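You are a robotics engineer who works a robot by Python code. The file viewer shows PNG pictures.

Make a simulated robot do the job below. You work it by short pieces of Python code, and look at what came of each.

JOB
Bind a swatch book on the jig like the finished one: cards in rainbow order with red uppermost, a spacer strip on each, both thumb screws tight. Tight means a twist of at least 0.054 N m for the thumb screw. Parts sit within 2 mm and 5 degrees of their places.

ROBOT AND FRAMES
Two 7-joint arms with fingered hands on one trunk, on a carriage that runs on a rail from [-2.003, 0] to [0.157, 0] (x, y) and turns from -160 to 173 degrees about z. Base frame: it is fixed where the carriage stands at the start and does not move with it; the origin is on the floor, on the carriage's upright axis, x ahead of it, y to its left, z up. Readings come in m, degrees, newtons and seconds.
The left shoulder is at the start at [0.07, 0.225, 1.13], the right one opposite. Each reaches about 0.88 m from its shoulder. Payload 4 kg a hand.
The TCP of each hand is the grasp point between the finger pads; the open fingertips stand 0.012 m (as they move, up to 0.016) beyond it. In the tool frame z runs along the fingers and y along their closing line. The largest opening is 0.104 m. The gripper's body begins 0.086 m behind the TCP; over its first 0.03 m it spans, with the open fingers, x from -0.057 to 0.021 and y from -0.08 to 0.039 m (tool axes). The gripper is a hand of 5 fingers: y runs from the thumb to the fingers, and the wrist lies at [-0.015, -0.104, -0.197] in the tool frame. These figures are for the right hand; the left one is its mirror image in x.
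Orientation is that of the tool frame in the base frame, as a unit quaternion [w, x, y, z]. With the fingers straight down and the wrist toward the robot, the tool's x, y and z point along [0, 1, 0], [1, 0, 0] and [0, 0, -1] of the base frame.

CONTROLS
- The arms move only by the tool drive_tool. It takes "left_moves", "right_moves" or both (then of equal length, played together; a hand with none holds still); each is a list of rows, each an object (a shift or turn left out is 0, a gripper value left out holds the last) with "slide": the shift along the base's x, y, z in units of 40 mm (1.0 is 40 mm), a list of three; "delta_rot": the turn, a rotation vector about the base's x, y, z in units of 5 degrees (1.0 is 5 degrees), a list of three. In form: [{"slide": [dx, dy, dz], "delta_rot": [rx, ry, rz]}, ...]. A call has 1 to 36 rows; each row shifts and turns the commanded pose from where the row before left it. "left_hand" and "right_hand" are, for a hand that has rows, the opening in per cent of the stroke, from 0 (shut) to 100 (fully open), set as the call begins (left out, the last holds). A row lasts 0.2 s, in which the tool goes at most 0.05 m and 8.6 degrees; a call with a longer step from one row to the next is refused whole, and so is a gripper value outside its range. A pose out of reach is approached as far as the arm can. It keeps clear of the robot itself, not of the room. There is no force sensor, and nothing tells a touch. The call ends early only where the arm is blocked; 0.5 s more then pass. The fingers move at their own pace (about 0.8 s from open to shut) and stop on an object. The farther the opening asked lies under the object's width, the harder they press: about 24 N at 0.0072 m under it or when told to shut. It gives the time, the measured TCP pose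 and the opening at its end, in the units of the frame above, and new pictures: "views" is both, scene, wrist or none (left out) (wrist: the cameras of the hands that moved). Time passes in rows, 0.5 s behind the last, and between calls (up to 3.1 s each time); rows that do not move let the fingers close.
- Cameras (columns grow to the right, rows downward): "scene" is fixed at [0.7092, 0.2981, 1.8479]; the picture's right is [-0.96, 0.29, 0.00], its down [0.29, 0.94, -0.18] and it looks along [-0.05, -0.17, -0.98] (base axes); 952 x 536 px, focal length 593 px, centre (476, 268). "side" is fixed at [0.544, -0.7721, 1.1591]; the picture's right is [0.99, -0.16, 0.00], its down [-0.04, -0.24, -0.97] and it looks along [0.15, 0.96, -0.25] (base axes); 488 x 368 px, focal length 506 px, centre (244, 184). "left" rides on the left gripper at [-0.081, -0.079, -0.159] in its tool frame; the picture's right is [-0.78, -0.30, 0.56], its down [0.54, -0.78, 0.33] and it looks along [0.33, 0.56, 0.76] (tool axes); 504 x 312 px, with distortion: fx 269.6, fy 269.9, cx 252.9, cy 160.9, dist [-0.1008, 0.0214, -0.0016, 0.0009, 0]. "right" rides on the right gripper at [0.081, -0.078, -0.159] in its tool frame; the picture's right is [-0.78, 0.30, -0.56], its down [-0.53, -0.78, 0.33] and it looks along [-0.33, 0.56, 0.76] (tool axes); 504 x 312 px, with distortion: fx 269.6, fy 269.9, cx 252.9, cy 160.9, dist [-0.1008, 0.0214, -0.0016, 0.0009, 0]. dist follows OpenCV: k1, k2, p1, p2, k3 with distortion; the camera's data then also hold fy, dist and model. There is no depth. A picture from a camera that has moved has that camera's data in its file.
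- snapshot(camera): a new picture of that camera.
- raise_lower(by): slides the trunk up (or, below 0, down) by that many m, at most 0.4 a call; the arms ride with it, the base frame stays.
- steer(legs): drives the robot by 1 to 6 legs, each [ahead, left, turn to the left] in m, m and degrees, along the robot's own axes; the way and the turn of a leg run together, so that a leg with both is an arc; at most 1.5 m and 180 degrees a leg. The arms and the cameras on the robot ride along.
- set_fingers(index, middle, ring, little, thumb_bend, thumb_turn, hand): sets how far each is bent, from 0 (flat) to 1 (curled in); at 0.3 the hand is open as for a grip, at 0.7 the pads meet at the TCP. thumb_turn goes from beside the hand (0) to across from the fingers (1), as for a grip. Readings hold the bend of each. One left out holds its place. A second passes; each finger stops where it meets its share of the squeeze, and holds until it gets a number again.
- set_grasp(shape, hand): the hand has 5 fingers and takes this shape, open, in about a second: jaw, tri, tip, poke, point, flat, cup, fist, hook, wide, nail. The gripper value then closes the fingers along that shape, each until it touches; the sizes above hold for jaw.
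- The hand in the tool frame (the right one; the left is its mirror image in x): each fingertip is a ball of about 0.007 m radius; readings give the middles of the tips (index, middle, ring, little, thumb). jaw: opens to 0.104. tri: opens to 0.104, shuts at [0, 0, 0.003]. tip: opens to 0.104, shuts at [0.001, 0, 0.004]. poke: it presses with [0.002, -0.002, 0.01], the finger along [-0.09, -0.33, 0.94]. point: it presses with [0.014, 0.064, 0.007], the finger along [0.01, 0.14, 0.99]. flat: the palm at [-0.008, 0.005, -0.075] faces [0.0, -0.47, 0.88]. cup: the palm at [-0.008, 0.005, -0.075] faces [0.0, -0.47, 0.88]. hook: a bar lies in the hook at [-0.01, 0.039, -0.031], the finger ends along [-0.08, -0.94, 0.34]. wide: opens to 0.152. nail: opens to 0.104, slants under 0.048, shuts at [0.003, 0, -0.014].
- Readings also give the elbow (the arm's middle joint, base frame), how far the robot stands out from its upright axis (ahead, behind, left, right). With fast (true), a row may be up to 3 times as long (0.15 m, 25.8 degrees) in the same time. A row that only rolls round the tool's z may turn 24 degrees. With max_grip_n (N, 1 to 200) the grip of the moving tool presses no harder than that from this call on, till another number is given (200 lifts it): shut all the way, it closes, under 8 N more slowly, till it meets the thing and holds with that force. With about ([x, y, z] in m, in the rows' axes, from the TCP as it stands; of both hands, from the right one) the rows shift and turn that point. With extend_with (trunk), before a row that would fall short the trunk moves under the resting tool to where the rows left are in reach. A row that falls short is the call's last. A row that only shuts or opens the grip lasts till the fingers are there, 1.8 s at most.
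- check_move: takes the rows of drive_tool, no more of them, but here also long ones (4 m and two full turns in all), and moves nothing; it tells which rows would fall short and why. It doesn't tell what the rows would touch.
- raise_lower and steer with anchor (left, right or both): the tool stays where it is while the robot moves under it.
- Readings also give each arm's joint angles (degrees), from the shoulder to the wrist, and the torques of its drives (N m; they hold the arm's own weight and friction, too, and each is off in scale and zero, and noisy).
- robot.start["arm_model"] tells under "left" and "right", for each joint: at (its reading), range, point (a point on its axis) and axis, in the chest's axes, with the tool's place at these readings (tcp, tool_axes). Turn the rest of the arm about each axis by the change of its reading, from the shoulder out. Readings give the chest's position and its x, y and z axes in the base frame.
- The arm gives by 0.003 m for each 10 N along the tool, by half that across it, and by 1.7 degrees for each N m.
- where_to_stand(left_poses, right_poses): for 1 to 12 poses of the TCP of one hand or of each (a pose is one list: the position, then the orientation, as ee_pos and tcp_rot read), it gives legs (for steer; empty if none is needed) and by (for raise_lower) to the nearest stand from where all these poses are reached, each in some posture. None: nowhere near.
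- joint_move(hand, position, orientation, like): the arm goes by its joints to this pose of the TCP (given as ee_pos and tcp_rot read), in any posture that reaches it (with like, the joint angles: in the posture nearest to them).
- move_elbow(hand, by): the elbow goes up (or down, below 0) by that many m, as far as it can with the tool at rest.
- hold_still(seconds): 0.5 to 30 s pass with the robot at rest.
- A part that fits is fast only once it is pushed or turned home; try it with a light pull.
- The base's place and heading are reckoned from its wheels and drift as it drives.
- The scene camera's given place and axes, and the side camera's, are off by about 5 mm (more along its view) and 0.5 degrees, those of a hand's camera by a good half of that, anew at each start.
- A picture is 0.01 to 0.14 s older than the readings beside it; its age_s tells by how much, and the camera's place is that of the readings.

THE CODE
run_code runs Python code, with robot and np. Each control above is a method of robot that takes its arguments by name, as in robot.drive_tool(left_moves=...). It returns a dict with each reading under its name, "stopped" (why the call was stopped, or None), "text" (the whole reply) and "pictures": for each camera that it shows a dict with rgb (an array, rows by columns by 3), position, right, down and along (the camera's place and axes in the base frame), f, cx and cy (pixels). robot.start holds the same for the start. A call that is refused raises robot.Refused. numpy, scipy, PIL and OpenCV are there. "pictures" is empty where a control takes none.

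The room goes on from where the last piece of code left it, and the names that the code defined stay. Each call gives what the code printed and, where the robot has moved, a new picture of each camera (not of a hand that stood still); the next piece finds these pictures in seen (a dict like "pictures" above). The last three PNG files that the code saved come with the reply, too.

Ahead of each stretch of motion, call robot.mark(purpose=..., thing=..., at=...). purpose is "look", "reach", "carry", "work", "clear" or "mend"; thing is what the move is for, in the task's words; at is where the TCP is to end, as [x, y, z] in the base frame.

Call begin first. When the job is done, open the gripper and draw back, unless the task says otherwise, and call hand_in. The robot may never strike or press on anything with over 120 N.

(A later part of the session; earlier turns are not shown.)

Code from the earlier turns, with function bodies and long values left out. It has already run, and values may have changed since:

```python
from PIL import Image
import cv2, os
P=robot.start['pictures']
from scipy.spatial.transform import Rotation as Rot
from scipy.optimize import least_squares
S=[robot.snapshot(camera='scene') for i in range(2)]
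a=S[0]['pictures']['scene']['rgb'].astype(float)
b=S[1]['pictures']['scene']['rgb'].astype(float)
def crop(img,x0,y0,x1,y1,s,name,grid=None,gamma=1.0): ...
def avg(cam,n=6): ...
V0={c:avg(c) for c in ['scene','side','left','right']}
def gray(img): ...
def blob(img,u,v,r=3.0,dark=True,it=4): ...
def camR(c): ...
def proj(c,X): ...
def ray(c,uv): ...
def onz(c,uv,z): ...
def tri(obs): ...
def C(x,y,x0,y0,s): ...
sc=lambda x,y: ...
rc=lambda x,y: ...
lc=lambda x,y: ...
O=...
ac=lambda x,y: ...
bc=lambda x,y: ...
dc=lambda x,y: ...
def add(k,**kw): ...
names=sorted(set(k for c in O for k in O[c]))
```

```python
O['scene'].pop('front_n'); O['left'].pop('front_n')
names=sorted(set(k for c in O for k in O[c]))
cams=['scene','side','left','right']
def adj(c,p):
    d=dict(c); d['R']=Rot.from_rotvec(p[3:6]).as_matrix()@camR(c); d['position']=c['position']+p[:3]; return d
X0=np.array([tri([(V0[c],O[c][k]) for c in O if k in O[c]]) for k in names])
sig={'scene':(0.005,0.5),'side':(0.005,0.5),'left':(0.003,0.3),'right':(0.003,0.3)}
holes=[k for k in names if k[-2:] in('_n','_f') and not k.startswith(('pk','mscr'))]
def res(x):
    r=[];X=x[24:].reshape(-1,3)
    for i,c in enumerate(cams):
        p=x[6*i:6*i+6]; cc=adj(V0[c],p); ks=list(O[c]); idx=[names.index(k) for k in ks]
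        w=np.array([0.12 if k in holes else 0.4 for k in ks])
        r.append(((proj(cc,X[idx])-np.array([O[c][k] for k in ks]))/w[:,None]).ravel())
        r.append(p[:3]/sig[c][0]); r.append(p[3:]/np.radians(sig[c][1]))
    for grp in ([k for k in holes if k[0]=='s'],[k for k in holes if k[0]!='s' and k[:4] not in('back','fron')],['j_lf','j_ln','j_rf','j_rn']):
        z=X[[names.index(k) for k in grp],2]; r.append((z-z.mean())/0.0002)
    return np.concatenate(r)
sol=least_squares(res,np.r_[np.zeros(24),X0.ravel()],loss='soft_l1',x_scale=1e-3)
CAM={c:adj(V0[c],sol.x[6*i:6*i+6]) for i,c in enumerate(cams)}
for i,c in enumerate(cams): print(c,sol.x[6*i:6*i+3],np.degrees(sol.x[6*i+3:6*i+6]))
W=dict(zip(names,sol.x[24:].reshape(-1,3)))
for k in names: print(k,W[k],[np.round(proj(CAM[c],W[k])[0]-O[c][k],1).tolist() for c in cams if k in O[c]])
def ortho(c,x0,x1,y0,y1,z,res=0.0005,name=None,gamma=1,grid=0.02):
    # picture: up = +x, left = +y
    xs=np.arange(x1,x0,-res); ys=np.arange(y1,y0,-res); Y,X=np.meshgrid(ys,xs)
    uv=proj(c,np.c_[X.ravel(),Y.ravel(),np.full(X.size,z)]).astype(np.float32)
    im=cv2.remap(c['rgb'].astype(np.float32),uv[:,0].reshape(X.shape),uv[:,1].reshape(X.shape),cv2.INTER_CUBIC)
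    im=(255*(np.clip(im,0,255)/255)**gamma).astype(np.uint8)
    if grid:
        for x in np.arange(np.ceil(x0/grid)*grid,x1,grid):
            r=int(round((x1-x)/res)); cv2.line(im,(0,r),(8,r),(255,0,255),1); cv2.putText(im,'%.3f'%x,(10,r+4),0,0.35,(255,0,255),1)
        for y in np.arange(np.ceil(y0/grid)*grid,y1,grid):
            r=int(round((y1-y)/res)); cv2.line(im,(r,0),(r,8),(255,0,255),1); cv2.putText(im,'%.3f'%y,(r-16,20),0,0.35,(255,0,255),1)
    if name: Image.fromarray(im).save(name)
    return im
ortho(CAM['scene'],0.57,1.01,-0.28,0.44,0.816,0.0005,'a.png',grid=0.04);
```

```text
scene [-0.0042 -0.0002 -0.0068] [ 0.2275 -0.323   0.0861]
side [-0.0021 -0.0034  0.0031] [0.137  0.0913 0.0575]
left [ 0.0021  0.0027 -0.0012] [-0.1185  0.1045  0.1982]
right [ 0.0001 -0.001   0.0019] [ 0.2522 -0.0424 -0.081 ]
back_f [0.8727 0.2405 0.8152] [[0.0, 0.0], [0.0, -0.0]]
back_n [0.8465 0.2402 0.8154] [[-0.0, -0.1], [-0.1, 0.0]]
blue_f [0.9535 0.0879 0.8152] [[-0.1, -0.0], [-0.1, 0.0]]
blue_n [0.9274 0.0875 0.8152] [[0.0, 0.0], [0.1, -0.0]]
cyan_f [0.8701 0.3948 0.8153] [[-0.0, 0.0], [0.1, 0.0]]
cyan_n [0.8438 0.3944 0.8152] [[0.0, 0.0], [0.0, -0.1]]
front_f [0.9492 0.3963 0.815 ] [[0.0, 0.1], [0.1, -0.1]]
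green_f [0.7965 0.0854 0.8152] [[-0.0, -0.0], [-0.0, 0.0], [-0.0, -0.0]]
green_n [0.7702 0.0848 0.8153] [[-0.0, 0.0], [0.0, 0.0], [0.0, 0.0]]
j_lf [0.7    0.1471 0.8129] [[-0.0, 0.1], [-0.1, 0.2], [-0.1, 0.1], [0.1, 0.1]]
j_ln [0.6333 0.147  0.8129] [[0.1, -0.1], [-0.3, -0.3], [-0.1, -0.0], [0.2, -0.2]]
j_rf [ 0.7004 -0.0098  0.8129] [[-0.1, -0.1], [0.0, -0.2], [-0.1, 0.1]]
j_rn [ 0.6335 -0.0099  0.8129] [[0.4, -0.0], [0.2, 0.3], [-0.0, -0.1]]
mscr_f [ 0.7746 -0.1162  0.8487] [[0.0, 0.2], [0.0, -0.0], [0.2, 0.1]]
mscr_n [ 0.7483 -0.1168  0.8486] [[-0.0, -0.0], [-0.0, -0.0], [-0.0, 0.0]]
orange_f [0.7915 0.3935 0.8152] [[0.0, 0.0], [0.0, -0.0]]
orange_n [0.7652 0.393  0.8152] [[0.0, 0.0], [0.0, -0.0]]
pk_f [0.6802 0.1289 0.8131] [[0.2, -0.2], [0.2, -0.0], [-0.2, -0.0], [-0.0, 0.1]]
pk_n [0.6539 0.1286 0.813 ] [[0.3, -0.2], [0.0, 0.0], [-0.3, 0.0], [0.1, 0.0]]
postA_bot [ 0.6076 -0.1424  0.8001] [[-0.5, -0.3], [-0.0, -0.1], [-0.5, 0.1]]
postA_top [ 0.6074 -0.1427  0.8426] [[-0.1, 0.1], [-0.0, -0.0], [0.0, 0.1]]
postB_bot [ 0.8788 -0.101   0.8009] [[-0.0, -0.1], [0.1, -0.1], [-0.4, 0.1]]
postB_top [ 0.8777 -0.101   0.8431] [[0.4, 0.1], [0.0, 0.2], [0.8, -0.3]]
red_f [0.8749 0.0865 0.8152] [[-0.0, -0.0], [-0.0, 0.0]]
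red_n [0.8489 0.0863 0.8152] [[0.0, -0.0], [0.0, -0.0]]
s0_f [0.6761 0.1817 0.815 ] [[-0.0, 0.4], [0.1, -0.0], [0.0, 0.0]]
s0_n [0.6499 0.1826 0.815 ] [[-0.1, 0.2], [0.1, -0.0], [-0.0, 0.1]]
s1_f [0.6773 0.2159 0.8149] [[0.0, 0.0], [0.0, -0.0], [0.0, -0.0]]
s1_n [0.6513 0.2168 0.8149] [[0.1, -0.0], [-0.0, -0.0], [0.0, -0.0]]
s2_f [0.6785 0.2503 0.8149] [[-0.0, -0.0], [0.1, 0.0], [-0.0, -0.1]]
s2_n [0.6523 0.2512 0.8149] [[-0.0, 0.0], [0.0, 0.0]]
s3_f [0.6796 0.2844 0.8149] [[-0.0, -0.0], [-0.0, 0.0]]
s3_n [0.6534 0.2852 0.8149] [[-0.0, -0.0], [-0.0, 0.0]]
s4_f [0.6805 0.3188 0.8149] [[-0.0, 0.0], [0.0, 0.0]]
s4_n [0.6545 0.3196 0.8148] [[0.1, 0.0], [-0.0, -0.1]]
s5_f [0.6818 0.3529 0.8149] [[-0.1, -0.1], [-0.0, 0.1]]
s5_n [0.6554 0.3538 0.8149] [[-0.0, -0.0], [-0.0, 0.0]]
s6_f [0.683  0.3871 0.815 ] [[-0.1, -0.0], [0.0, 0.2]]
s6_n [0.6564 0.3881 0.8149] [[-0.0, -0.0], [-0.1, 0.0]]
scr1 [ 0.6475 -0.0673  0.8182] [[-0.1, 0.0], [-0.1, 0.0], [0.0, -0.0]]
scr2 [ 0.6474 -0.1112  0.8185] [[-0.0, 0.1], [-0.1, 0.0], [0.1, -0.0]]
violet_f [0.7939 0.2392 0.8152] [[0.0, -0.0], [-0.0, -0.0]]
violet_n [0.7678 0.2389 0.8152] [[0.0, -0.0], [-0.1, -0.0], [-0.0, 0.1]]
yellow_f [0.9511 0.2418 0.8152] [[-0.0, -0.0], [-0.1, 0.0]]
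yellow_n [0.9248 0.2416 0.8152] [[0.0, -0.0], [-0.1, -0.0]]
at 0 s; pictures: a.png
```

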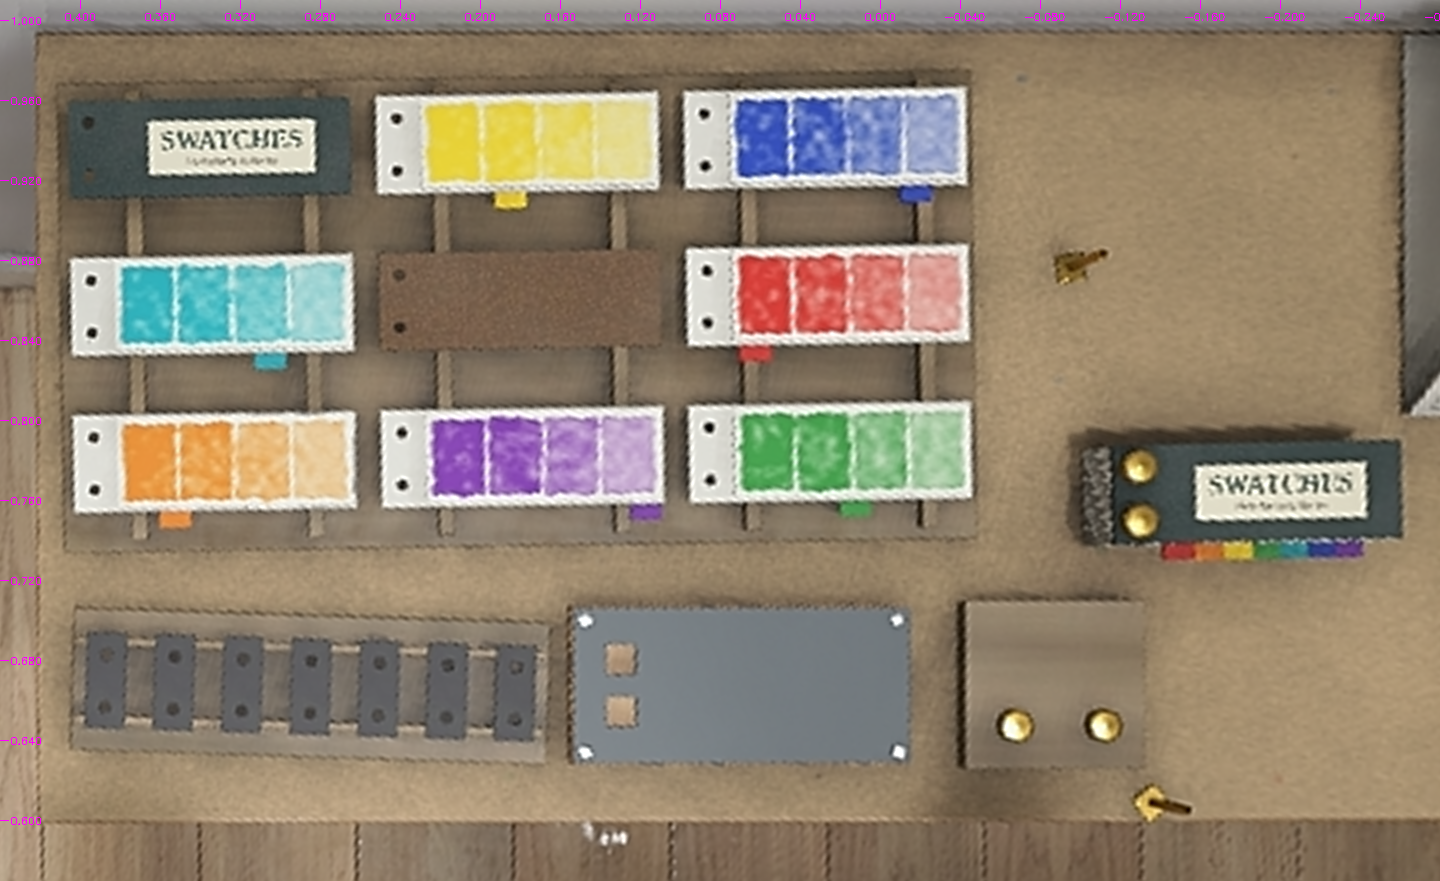

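```python
AM=robot.start['arm_model']
def fk(q,hand='right',full=False):
    m=AM[hand]; R=np.eye(3); t=np.zeros(3); pts=[]; axs=[]
    for i in range(7):
        a=np.array(m['axis'][i]); a=a/np.linalg.norm(a); p=np.array(m['point'][i])
        pts.append(R@p+t); axs.append(R@a)
        Ri=Rot.from_rotvec(a*np.radians(q[i]-m['at'][i])).as_matrix()
        t=R@(p-Ri@p)+t; R=R@Ri
    T=R@np.array(m['tcp'])+t; Rt=R@np.array(m['tool_axes']).T
    return (T,Rt,np.array(pts),np.array(axs)) if full else (T,Rt)
R0=np.array([[0,1,0],[1,0,0],[0,0,-1.]])
def Rz(d): return Rot.from_euler('z',d,degrees=True).as_matrix()
def Ryaw(d): return Rz(d)@R0
def quat(R): q=Rot.from_matrix(R).as_quat(); return [float(q[3]),float(q[0]),float(q[1]),float(q[2])]
def qmat(q): return Rot.from_quat([q[1],q[2],q[3],q[0]]).as_matrix()
def ik(p,R,stand,q0=None,hand='right',margin=3):
    bx,h,cz=stand; Rc=Rz(h); pc=Rc.T@(np.array(p)-np.array([bx,0,cz])); Rr=Rc.T@R
    rg=np.array(AM[hand]['range']); lo=rg[:,0]+margin; hi=rg[:,1]-margin
    q=np.clip(np.array(q0 if q0 is not None else [45,30,-20,80,40,-70,30.],float),lo,hi)
    for it in range(80):
        T,Rt,pts,axs=fk(q,hand,True)
        e=np.r_[pc-T,0.2*Rot.from_matrix(Rr@Rt.T).as_rotvec()]
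        if np.linalg.norm(e)<2e-4: break
        J=np.r_[np.cross(axs,T-pts).T,0.2*axs.T]
        free=np.ones(7,bool)
        for k in range(3):
            Jf=J*free; dq=Jf.T@np.linalg.solve(Jf@Jf.T+1e-4*np.eye(6),e)
            bad=((q<=lo+1e-6)&(dq<0))|((q>=hi-1e-6)&(dq>0))
            if not (bad&free).any(): break
            free&=~bad
        dq=np.degrees(dq); dq*=min(1,15/max(1e-9,np.abs(dq).max())); q=np.clip(q+dq,lo,hi)
    return q,np.linalg.norm(e)
tg={'front':([0.936,0.33,0.817],1),'blue':([0.94,0.02,0.817],1),'s6':([0.67,0.388,0.817],-2),'s0':([0.663,0.182,0.817],-2),'jig':([0.667,0.07,0.82],0),'jigup':([0.667,0.129,0.89],0),
 'postA':([0.607,-0.142,0.83],30),'postB':([0.878,-0.101,0.83],20),'scr':([0.647,-0.111,0.82],0),'orange':([0.778,0.33,0.817],1)}
for h in (20,30,40,50):
  for cz in (1.13,1.23,1.30):
    st=(0.15,h,cz); out=[]
    for k,(p,y) in tg.items():
        q,e=ik(p,Ryaw(y),st); out.append('%s:%s'%(k,'%d/%d'%(q[3],q[5]) if e<1e-3 else 'X%.3f'%e))
    print(h,cz,' '.join(out))
print(robot.where_to_stand(right_poses=[list(p)+quat(Ryaw(y)) for p,y in tg.values()]))
```

```text
20 1.13 front:X0.072 blue:61/-74 s6:X0.018 s0:98/-109 jig:116/-109 jigup:111/-111 postA:X0.004 postB:87/-73 scr:136/-97 orange:36/-77
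20 1.23 front:X0.093 blue:50/-60 s6:X0.035 s0:89/-94 jig:108/-93 jigup:106/-105 postA:131/-56 postB:79/-60 scr:126/-81 orange:X0.007
20 1.3 front:X0.115 blue:34/-47 s6:X0.049 s0:80/-83 jig:98/-82 jigup:99/-94 postA:121/-48 postB:69/-51 scr:116/-70 orange:X0.026
30 1.13 front:X0.037 blue:74/-78 s6:56/-96 s0:107/-112 jig:124/-111 jigup:119/-111 postA:X0.021 postB:95/-71 scr:X0.008 orange:56/-88
30 1.23 front:X0.059 blue:64/-65 s6:44/-82 s0:98/-98 jig:115/-95 jigup:114/-108 postA:135/-50 postB:87/-58 scr:131/-78 orange:43/-74
30 1.3 front:X0.081 blue:52/-54 s6:24/-67 s0:89/-87 jig:106/-84 jigup:107/-97 postA:124/-42 postB:78/-49 scr:121/-68 orange:23/-59
40 1.13 front:X0.002 blue:83/-79 s6:70/-104 s0:116/-111 jig:132/-112 jigup:128/-111 postA:X0.029 postB:101/-64 scr:X0.028 orange:71/-95
40 1.23 front:X0.026 blue:74/-66 s6:60/-91 s0:107/-101 jig:122/-96 jigup:122/-110 postA:136/-46 postB:93/-52 scr:135/-73 orange:61/-82
40 1.3 front:X0.048 blue:64/-56 s6:48/-79 s0:98/-90 jig:112/-85 jigup:115/-99 postA:126/-36 postB:84/-44 scr:124/-64 orange:48/-70
50 1.13 front:44/-75 blue:90/-77 s6:83/-110 s0:124/-112 jig:139/-110 jigup:135/-112 postA:X0.027 postB:104/-68 scr:X0.039 orange:83/-100
50 1.23 front:25/-58 blue:82/-65 s6:73/-96 s0:114/-103 jig:128/-94 jigup:129/-110 postA:136/-48 postB:96/-49 scr:137/-66 orange:74/-87
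50 1.3 front:X0.018 blue:72/-56 s6:63/-86 s0:105/-92 jig:118/-84 jigup:122/-99 postA:126/-35 postB:88/-39 scr:126/-59 orange:63/-76
{'stopped': None, 'text': 'legs: [[0.157, 0.0, 0.0], [0.0, 0.0, 60.0]]\nby: 0.1', 'legs': [[0.157, 0.0, 0.0], [0.0, 0.0, 60.0]], 'by': 0.1, 'pictures': {}}
at 0 s; pictures: scene, side
```

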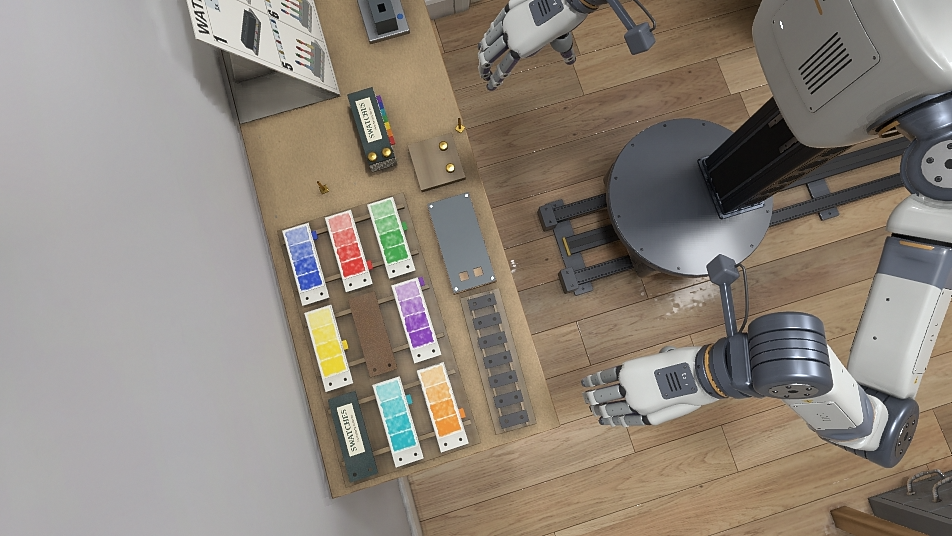

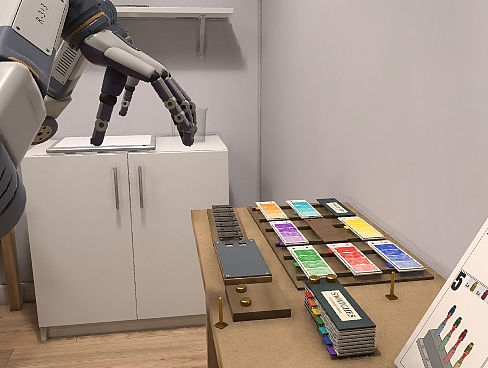

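```python
def yawrange(p,st,y0=30):
    out=[]
    q0,e=ik(p,Ryaw(y0),st)
    for sgn in (-1,1):
        q=q0.copy(); y=y0
        while abs(y-y0)<200:
            q2,e=ik(p,Ryaw(y+5*sgn),st,q,margin=4)
            if e>1e-3 or np.abs(q2-q).max()>25: break
            q=q2;y+=5*sgn
        out.append((y,np.round(q).astype(int).tolist()))
    return out
for h in (25,40,52):
  for cz in (1.2,1.25,1.33):
    print(h,cz,yawrange([0.667,0.129,0.856],(0.155,h,cz)))
print(onz(CAM['side'],(130,328),0),onz(CAM['side'],(40,338),0))
ortho(CAM['scene'],0.59,0.63,-0.16,-0.12,0.8015,0.0001,'a.png',grid=0.01)
ims=[]
for p in ('postA_bot','postB_bot'):
    x,y,_=W[p]; ims.append(np.hstack([ortho(CAM[c],x-0.02,x+0.0201,y-0.02,y+0.0201,0.8015,0.0001,grid=0.01,gamma=0.8)[:400,:400] for c in ('scene','right','side')]))
Image.fromarray(np.vstack(ims)).save('a.png')
```

```text
25 1.2 [(-40, [19, -19, -20, 97, -52, -111, 66]), (230, [77, 12, -94, 62, 99, -111, -152])]
25 1.25 [(-50, [19, -18, -20, 88, -49, -111, 81]), (230, [69, 10, -89, 56, 89, -111, -155])]
25 1.33 [(-70, [24, -17, -18, 68, -42, -111, 109]), (230, [61, 3, -86, 42, 79, -106, -164])]
40 1.2 [(-45, [15, -19, -3, 108, -60, -111, 62]), (230, [71, 36, -85, 81, 98, -111, -142])]
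40 1.25 [(-55, [14, -17, -2, 100, -58, -111, 78]), (230, [62, 34, -79, 77, 89, -111, -145])]
40 1.33 [(-80, [19, -19, 8, 80, -56, -111, 107]), (230, [55, 28, -78, 65, 81, -106, -152])]
52 1.2 [(-50, [75, 54, -100, 116, 64, -111, 167]), (230, [61, 54, -74, 93, 97, -111, -138])]
52 1.25 [(-60, [12, -17, 14, 108, -62, -111, 76]), (230, [50, 51, -66, 89, 89, -111, -141])]
52 1.33 [(-85, [18, -18, 24, 89, -60, -111, 105]), (230, [45, 45, -68, 78, 82, -104, -147])]
[0.3543 1.2894 0.    ] [-0.0201  1.2662  0.    ]
at 0 s; pictures: a.png
```

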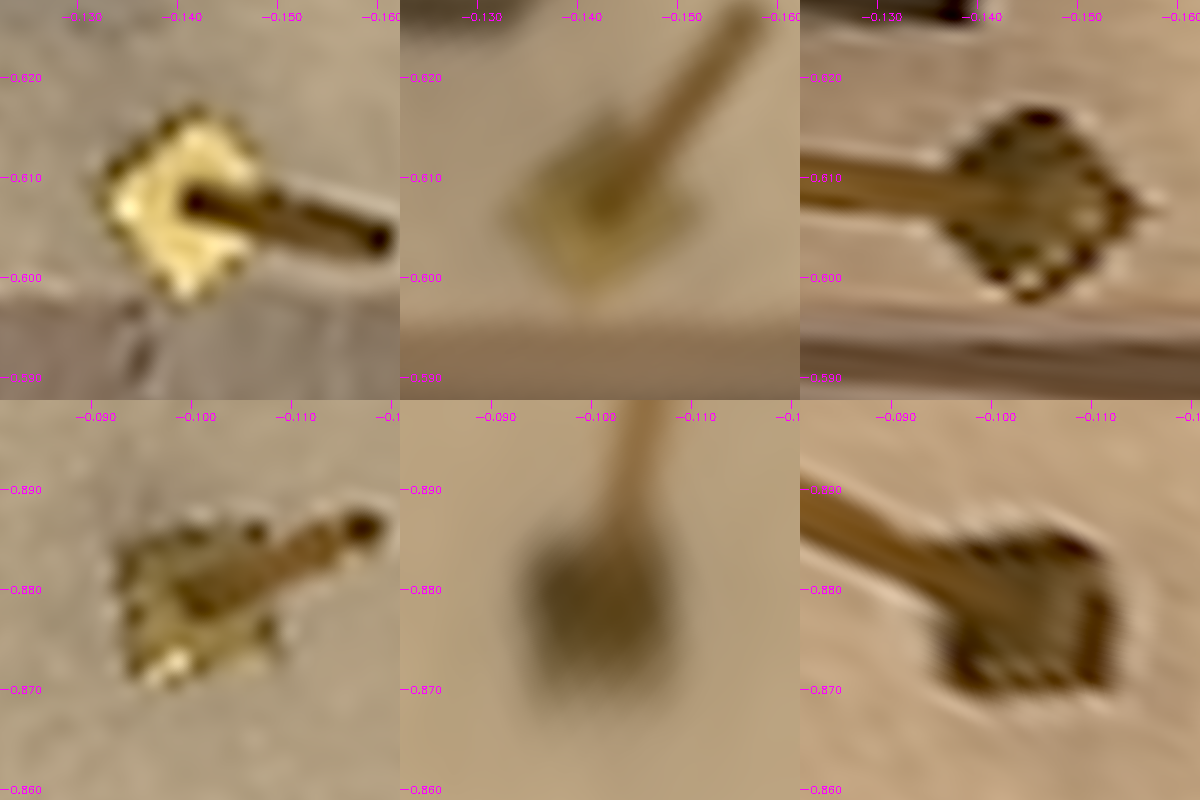

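```python
LOG=[]; ST={'r':robot.start,'stand':0}
def show(r):
    R=qmat(r['right_tcp_rot']); rv=Rot.from_matrix(R@R0.T); yaw,pi,ro=rv.as_euler('ZYX',degrees=True)
    print('t',r['clock'],'stop',r['stopped'],'p',np.array(r['right_ee_pos']),'yaw %.2f tilt %.2f %.2f'%(yaw,pi,ro),'w',r['right_width'],'q',r['right_joint angles'],'chest',r['chest position'])
def upd(r):
    ST['r']=r; show(r); return r
robot.mark(purpose='reach',thing='first binding post',at=[0.607,-0.142,0.83])
r=upd(robot.raise_lower(by=0.1,anchor='right'))
r=upd(robot.steer(legs=[[0.155,0,0]]))
print(r['text'])
```

```text
t 2.1 stop None p [ 0.513  -0.0887  1.0569] yaw 0.00 tilt -0.08 -0.08 w 0.1034 q [65.9, 31.3, -58.1, 121.0, 42.7, -105.9, 67.5] chest [-0.0, -0.0001, 1.2303]
t 4.2 stop None p [ 0.6687 -0.089   1.0587] yaw 0.00 tilt -0.08 -0.08 w 0.1035 q [66.0, 31.3, -58.0, 121.0, 42.7, -105.9, 67.5] chest [0.1548, -0.0001, 1.2288]
clock: 4.2
left_ee_pos: [0.6702, 0.3525, 1.1482]
left_tcp_rot: [0.0, 0.706, 0.708, 0.0]
left_width: 0.1037
left_shape: jaw
left_bend: [0.3, 0.3, 0.3, 0.3, 0.3, 0.97]
left_fingertips: [[-0.0052, 0.0581, 0.0027], [0.0109, 0.058, 0.0039], [0.0278, 0.0601, -0.0002], [0.0431, 0.0568, -0.0193], [-0.0005, -0.0591, 0.002]]
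left_joint angles: [49.7, 56.3, -13.4, 115.2, 60.3, -104.7, 29.2]
left_joint torques: [10.79, 6.27, 6.28, 1.58, -0.31, 0.66, 0.04]
left_elbow: [0.3853, 0.5046, 1.122]
right_ee_pos: [0.6687, -0.089, 1.0587]
right_tcp_rot: [0.001, 0.707, 0.707, 0.0]
right_width: 0.1035
right_shape: jaw
right_bend: [0.3, 0.3, 0.3, 0.3, 0.3, 0.97]
right_fingertips: [[0.0061, 0.0583, 0.0027], [-0.0113, 0.0597, 0.0041], [-0.0276, 0.0594, 0.0008], [-0.0426, 0.057, -0.0189], [-0.0005, -0.0586, 0.0016]]
right_joint angles: [66.0, 31.3, -58.0, 121.0, 42.7, -105.9, 67.5]
right_joint torques: [12.84, 0.24, 8.35, 1.3, -0.84, 0.26, 0.12]
right_elbow: [0.5036, -0.3864, 1.1195]
trunk travel left (down, up): [-0.724, 0.216]
robot x, y, heading: [0.1556, -0.0026, 0.2]
stands out: [0.59, 2.38, 0.586, 0.463]
chest position: [0.1548, -0.0001, 1.2288]
chest axes: [[1.0, 0.0, 0.0009], [0.0, 1.0, 0.0], [-0.0009, 0.0, 1.0]]
at 4 s; pictures: scene, right, left, side
```

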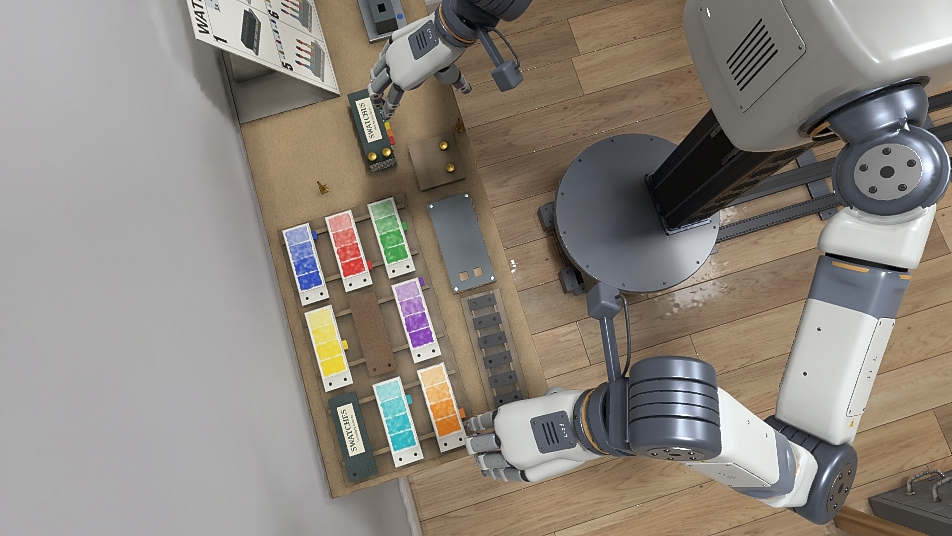

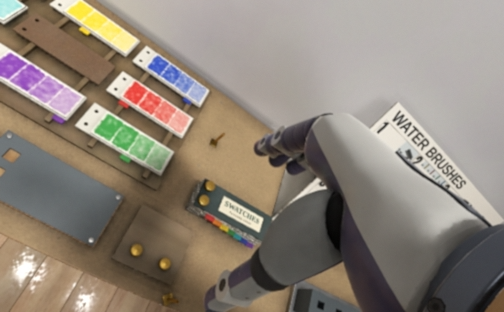

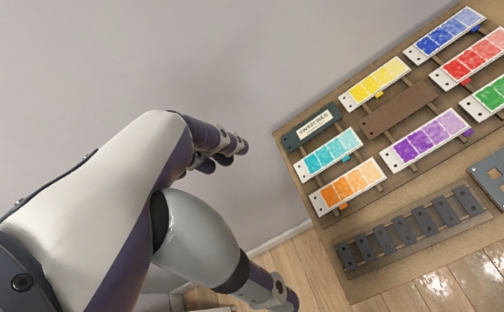

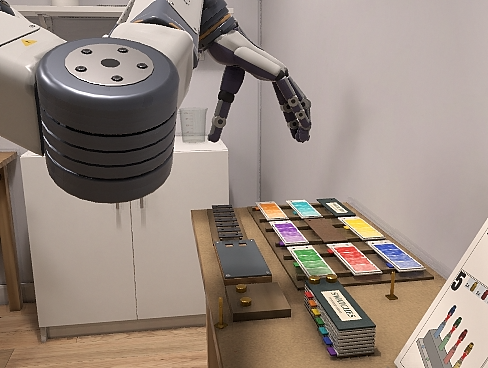

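```python
from scipy.interpolate import PchipInterpolator
CMD={'p':np.array([0.6685,-0.089,1.0575]),'R':Ryaw(0)}
def yawof(R): return Rot.from_matrix(R@R0.T).as_euler('ZYX',degrees=True)[0]
def mkrows(way,v=0.035,w=7.0,smooth=True,nmin=1):
    # way: list of (p,R); a smooth path through them from the commanded pose
    ps=[CMD['p']]+[np.array(p,float) for p,R in way]; Rs=[CMD['R']]+[R for p,R in way]
    rv=[np.zeros(3)]
    for i in range(1,len(Rs)): rv.append(rv[-1]+Rot.from_matrix(Rs[i]@Rs[i-1].T).as_rotvec(degrees=True))
    ps=np.array(ps); rv=np.array(rv)
    d=np.maximum(np.linalg.norm(np.diff(ps,axis=0),axis=1)/v,np.linalg.norm(np.diff(rv,axis=0),axis=1)/w)
    if len(way)>1: d=np.maximum(d,1.0)
    d=np.maximum(d,1e-6); s=np.r_[0,np.cumsum(d)]
    f=PchipInterpolator(s,np.c_[ps,rv]) if len(way)>1 else (lambda t: np.c_[ps,rv][0]+np.outer(t/s[-1],np.diff(np.c_[ps,rv],axis=0)[0]))
    n=max(nmin,int(np.ceil(s[-1]*(1.15 if smooth else 1)-1e-6)))
    while True:
        wt=np.ones(n)
        if smooth and n>=3: wt[0]=0.55; wt[-1]=0.45
        t=np.r_[0,np.cumsum(wt)]/wt.sum()*s[-1]; Q=f(t)
        if np.linalg.norm(np.diff(Q[:,:3],axis=0),axis=1).max()<0.049 and np.linalg.norm(np.diff(Q[:,3:],axis=0),axis=1).max()<max(8.4,w*1.15): break
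        n+=1
    rows=[]; Rc=Rs[0]
    for i in range(n):
        dr=Q[i+1,3:]-Q[i,3:]
        if i==n-1: dr=Rot.from_matrix(Rs[-1]@Rc.T).as_rotvec(degrees=True)
        Rc=Rot.from_rotvec(dr,degrees=True).as_matrix()@Rc
        rows.append({'slide':((Q[i+1,:3]-Q[i,:3])/0.04).tolist(),'delta_rot':(dr/5).tolist()})
    return rows,ps[-1],Rs[-1]
def go(way,hand=None,v=0.035,w=7.0,grip=None,hold=0,nmin=1,pre=0,check=False,smooth=True):
    if not isinstance(way,list): way=[way]
    way=[(p,Ryaw(R) if np.isscalar(R) else R) for p,R in way]
    rows,p,R=mkrows(way,v,w,smooth=smooth,nmin=nmin); Z={'slide':[0,0,0],'delta_rot':[0,0,0]}
    rows=[Z]*pre+rows+[Z]*hold
    if check: print(robot.check_move(right_moves=rows)['text']); return
    kw={}
    if hand is not None: kw['right_hand']=hand
    if grip is not None: kw['max_grip_n']=grip
    r=robot.drive_tool(right_moves=rows,**kw); CMD['p']=p;CMD['R']=R
    upd(r); print('   rows',len(rows),'meas-cmd mm',1000*(np.array(r['right_ee_pos'])-p)); return r
def fingers(hand,grip=None):
    kw={} if grip is None else {'max_grip_n':grip}
    r=robot.drive_tool(right_moves=[{'slide':[0,0,0],'delta_rot':[0,0,0]}],right_hand=hand,**kw); upd(r); print('   tips',r['right_fingertips'],r['right_bend']); return r
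def look(tag,n=3):
    c=avg('right',n); c['tag']=tag; c['cmd_p']=CMD['p'].copy(); c['cmd_R']=CMD['R'].copy(); c['stand']=ST['stand']; c['r']={k:v for k,v in ST['r'].items() if k not in('pictures','text')}
    LOG.append(c); print('look',len(LOG)-1,tag); return c
c=dict(V0['right']); c.update(tag='start',cmd_p=np.array([0.5131,-0.089,1.0575]),cmd_R=Ryaw(0),stand=0,r=robot.start); LOG.append(c)
ST['stand']=1; look('after steer')
VL1=avg('left',3)
r=upd(robot.set_grasp(shape='tip',hand='right')); print(r['right_fingertips'],r['right_bend'])
go(([0.6075,-0.1425,0.885],35),hand=25)
print(ST['r']['right_fingertips'])
c=look('over postA'); crop(c['rgb'],0,0,504,312,3,'a.png',20);
```

```text
look 1 after steer
t 5.1 stop None p [ 0.6697 -0.0899  1.0578] yaw 0.00 tilt -0.08 -0.08 w 0.0977 q [66.0, 31.3, -58.0, 121.0, 42.7, -106.0, 67.6] chest [0.1561, 0.0006, 1.2294]
[[0.0001, 0.0587, 0.0023], [-0.0082, -0.0028, -0.043], [-0.0254, -0.0073, -0.0498], [-0.036, -0.0089, -0.0554], [-0.0005, -0.0586, 0.0016]] [0.31, 0.9, 0.92, 0.92, 0.3, 0.97]
t 7.0 stop None p [ 0.6086 -0.1425  0.8845] yaw 35.08 tilt -0.05 0.15 w 0.0241 q [43.3, 55.6, -65.8, 125.2, 41.2, -59.0, 33.9] chest [0.1565, -0.0002, 1.2304]
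   rows 7 meas-cmd mm [ 1.1  0.  -0.5]
[[-0.0001, 0.0199, 0.0042], [-0.0093, -0.0035, -0.0475], [-0.0252, -0.0075, -0.0552], [-0.0357, -0.0086, -0.0621], [0.0001, -0.0208, 0.0031]]
look 2 over postA
at 7 s; pictures: scene, right, side, a.png
```

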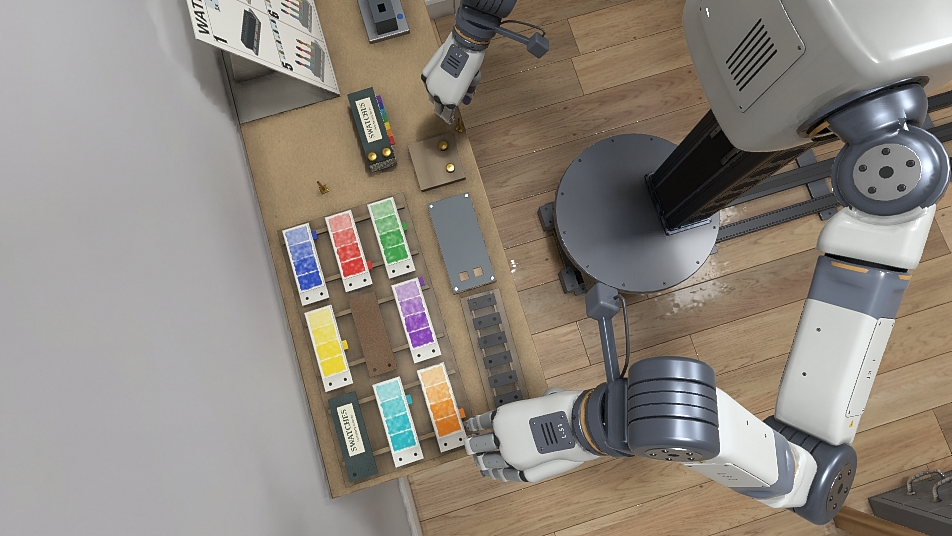

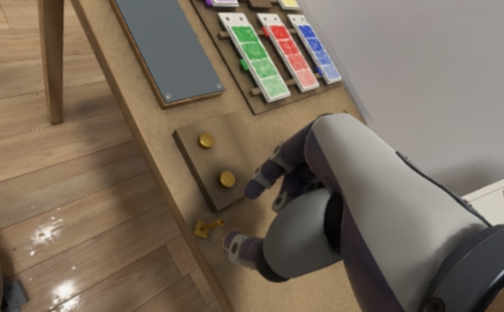

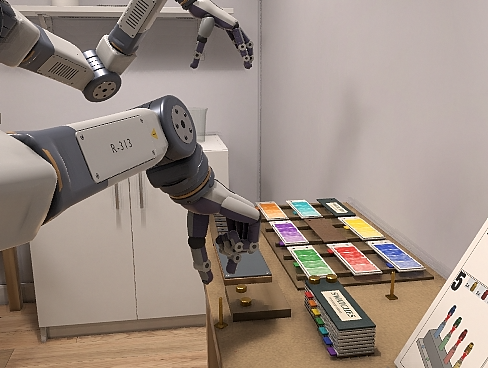

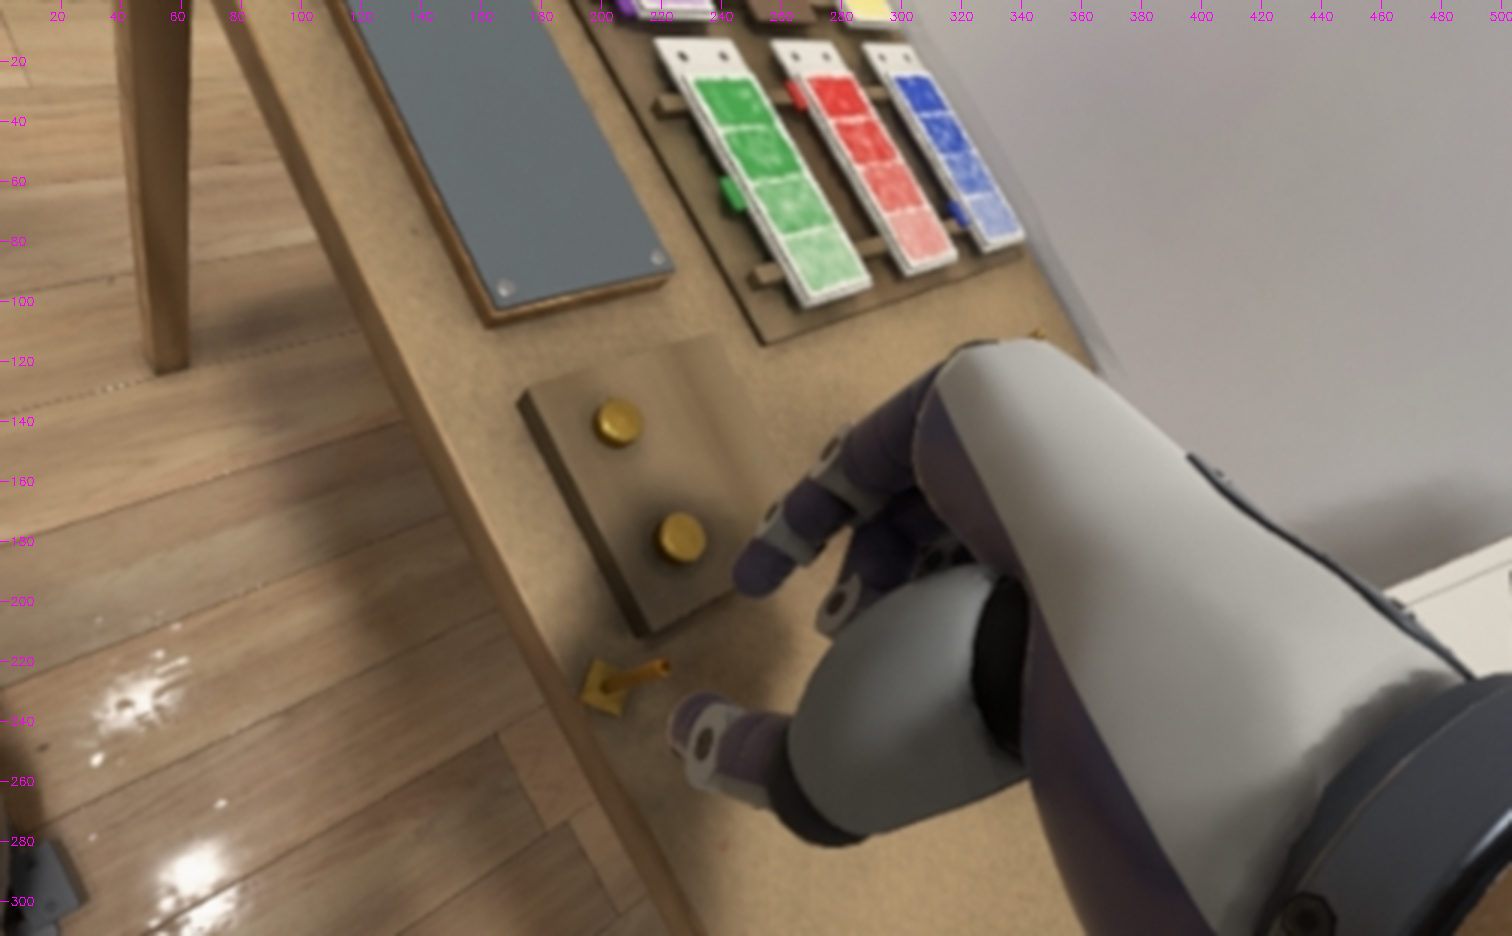

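```python
# nominal mount
Rm=np.array([[-0.78,0.30,-0.56],[-0.53,-0.78,0.33],[-0.33,0.56,0.76]]).T
for c in LOG:
    Rt=qmat(c['r']['right_tcp_rot']); print(Rt.T@(c['position']-np.array(c['r']['right_ee_pos'])),(Rt.T@camR(c)).T.ravel())
Rm=Rot.from_matrix([qmat(c['r']['right_tcp_rot']).T@camR(c) for c in LOG]).mean().as_matrix()
tm=np.mean([qmat(c['r']['right_tcp_rot']).T@(c['position']-np.array(c['r']['right_ee_pos'])) for c in LOG],0)
def overlay(c,pts,box,s,name=None,circ=[],gamma=1.0,lines=[],grid=10,lab=True):
    x0,y0,x1,y1=box; im=crop(c['rgb'],x0,y0,x1,y1,s,None,grid,gamma).copy()
    T=lambda u:(int(round(((u[0]-x0+0.5)*s-0.5)*16)),int(round(((u[1]-y0+0.5)*s-0.5)*16)))
    R=c['R'] if 'R' in c else camR(c)
    for k,X in pts.items():
        if (X-c['position'])@R[:,2]<0.02: continue
        u=proj(c,X)[0]
        if x0<u[0]<x1 and y0<u[1]<y1:
            cv2.circle(im,T(u),24,(255,0,0),-1,cv2.LINE_AA,4)
            if lab: cv2.putText(im,k,(T(u)[0]//16+8,T(u)[1]//16-8),0,0.35,(255,0,0),1)
    for X,rad in circ:
        d=X-c['position']; D=np.linalg.norm(d); d=d/D; a=np.cross(d,[0.3,0.5,0.1]);a/=np.linalg.norm(a); b=np.cross(d,a)
        for t in np.linspace(0,2*np.pi,28,endpoint=False):
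            cv2.circle(im,T(proj(c,X+rad*(np.cos(t)*a+np.sin(t)*b))[0]),12,(0,255,0),-1,cv2.LINE_AA,4)
    for L in lines:
        U=proj(c,np.array(L)); cv2.polylines(im,[np.array([T(u) for u in U],np.int32)],False,(0,255,255),1,cv2.LINE_AA,4)
    if name: Image.fromarray(im).save(name)
    return im
def tipsW(c,p=None,R=None):
    r=c['r']; p=np.array(r['right_ee_pos']) if p is None else p; R=qmat(r['right_tcp_rot']) if R is None else R
    return [p+R@np.array(t) for t in r['right_fingertips']]
c=LOG[2]; T=tipsW(c)
overlay(c,W,(150,0,350,270),5,'a.png',[(T[0],0.007),(T[4],0.007)],0.8)
overlay(LOG[1],W,(0,0,300,312),4,'b.png',[(t,0.007) for t in tipsW(LOG[1])],0.8)
s=dict(CAM['side']); s['rgb']=avg('side',3)['rgb']
overlay(s,W,(170,220,290,340),9,'c.png',[(T[0],0.007),(T[4],0.007)],0.7);
```

```text
[ 0.0817 -0.0785 -0.1599] [-0.7769  0.2973 -0.555  -0.5342 -0.7779  0.331  -0.3333  0.5536  0.7631]
[ 0.0803 -0.0778 -0.1604] [-0.7758  0.2977 -0.5564 -0.5356 -0.7768  0.3312 -0.3336  0.5549  0.7621]
[ 0.0817 -0.0791 -0.1597] [-0.7766  0.2964 -0.5559 -0.5348 -0.7765  0.3333 -0.3329  0.5561  0.7615]
at 7 s; pictures: a.png, b.png, c.png
```

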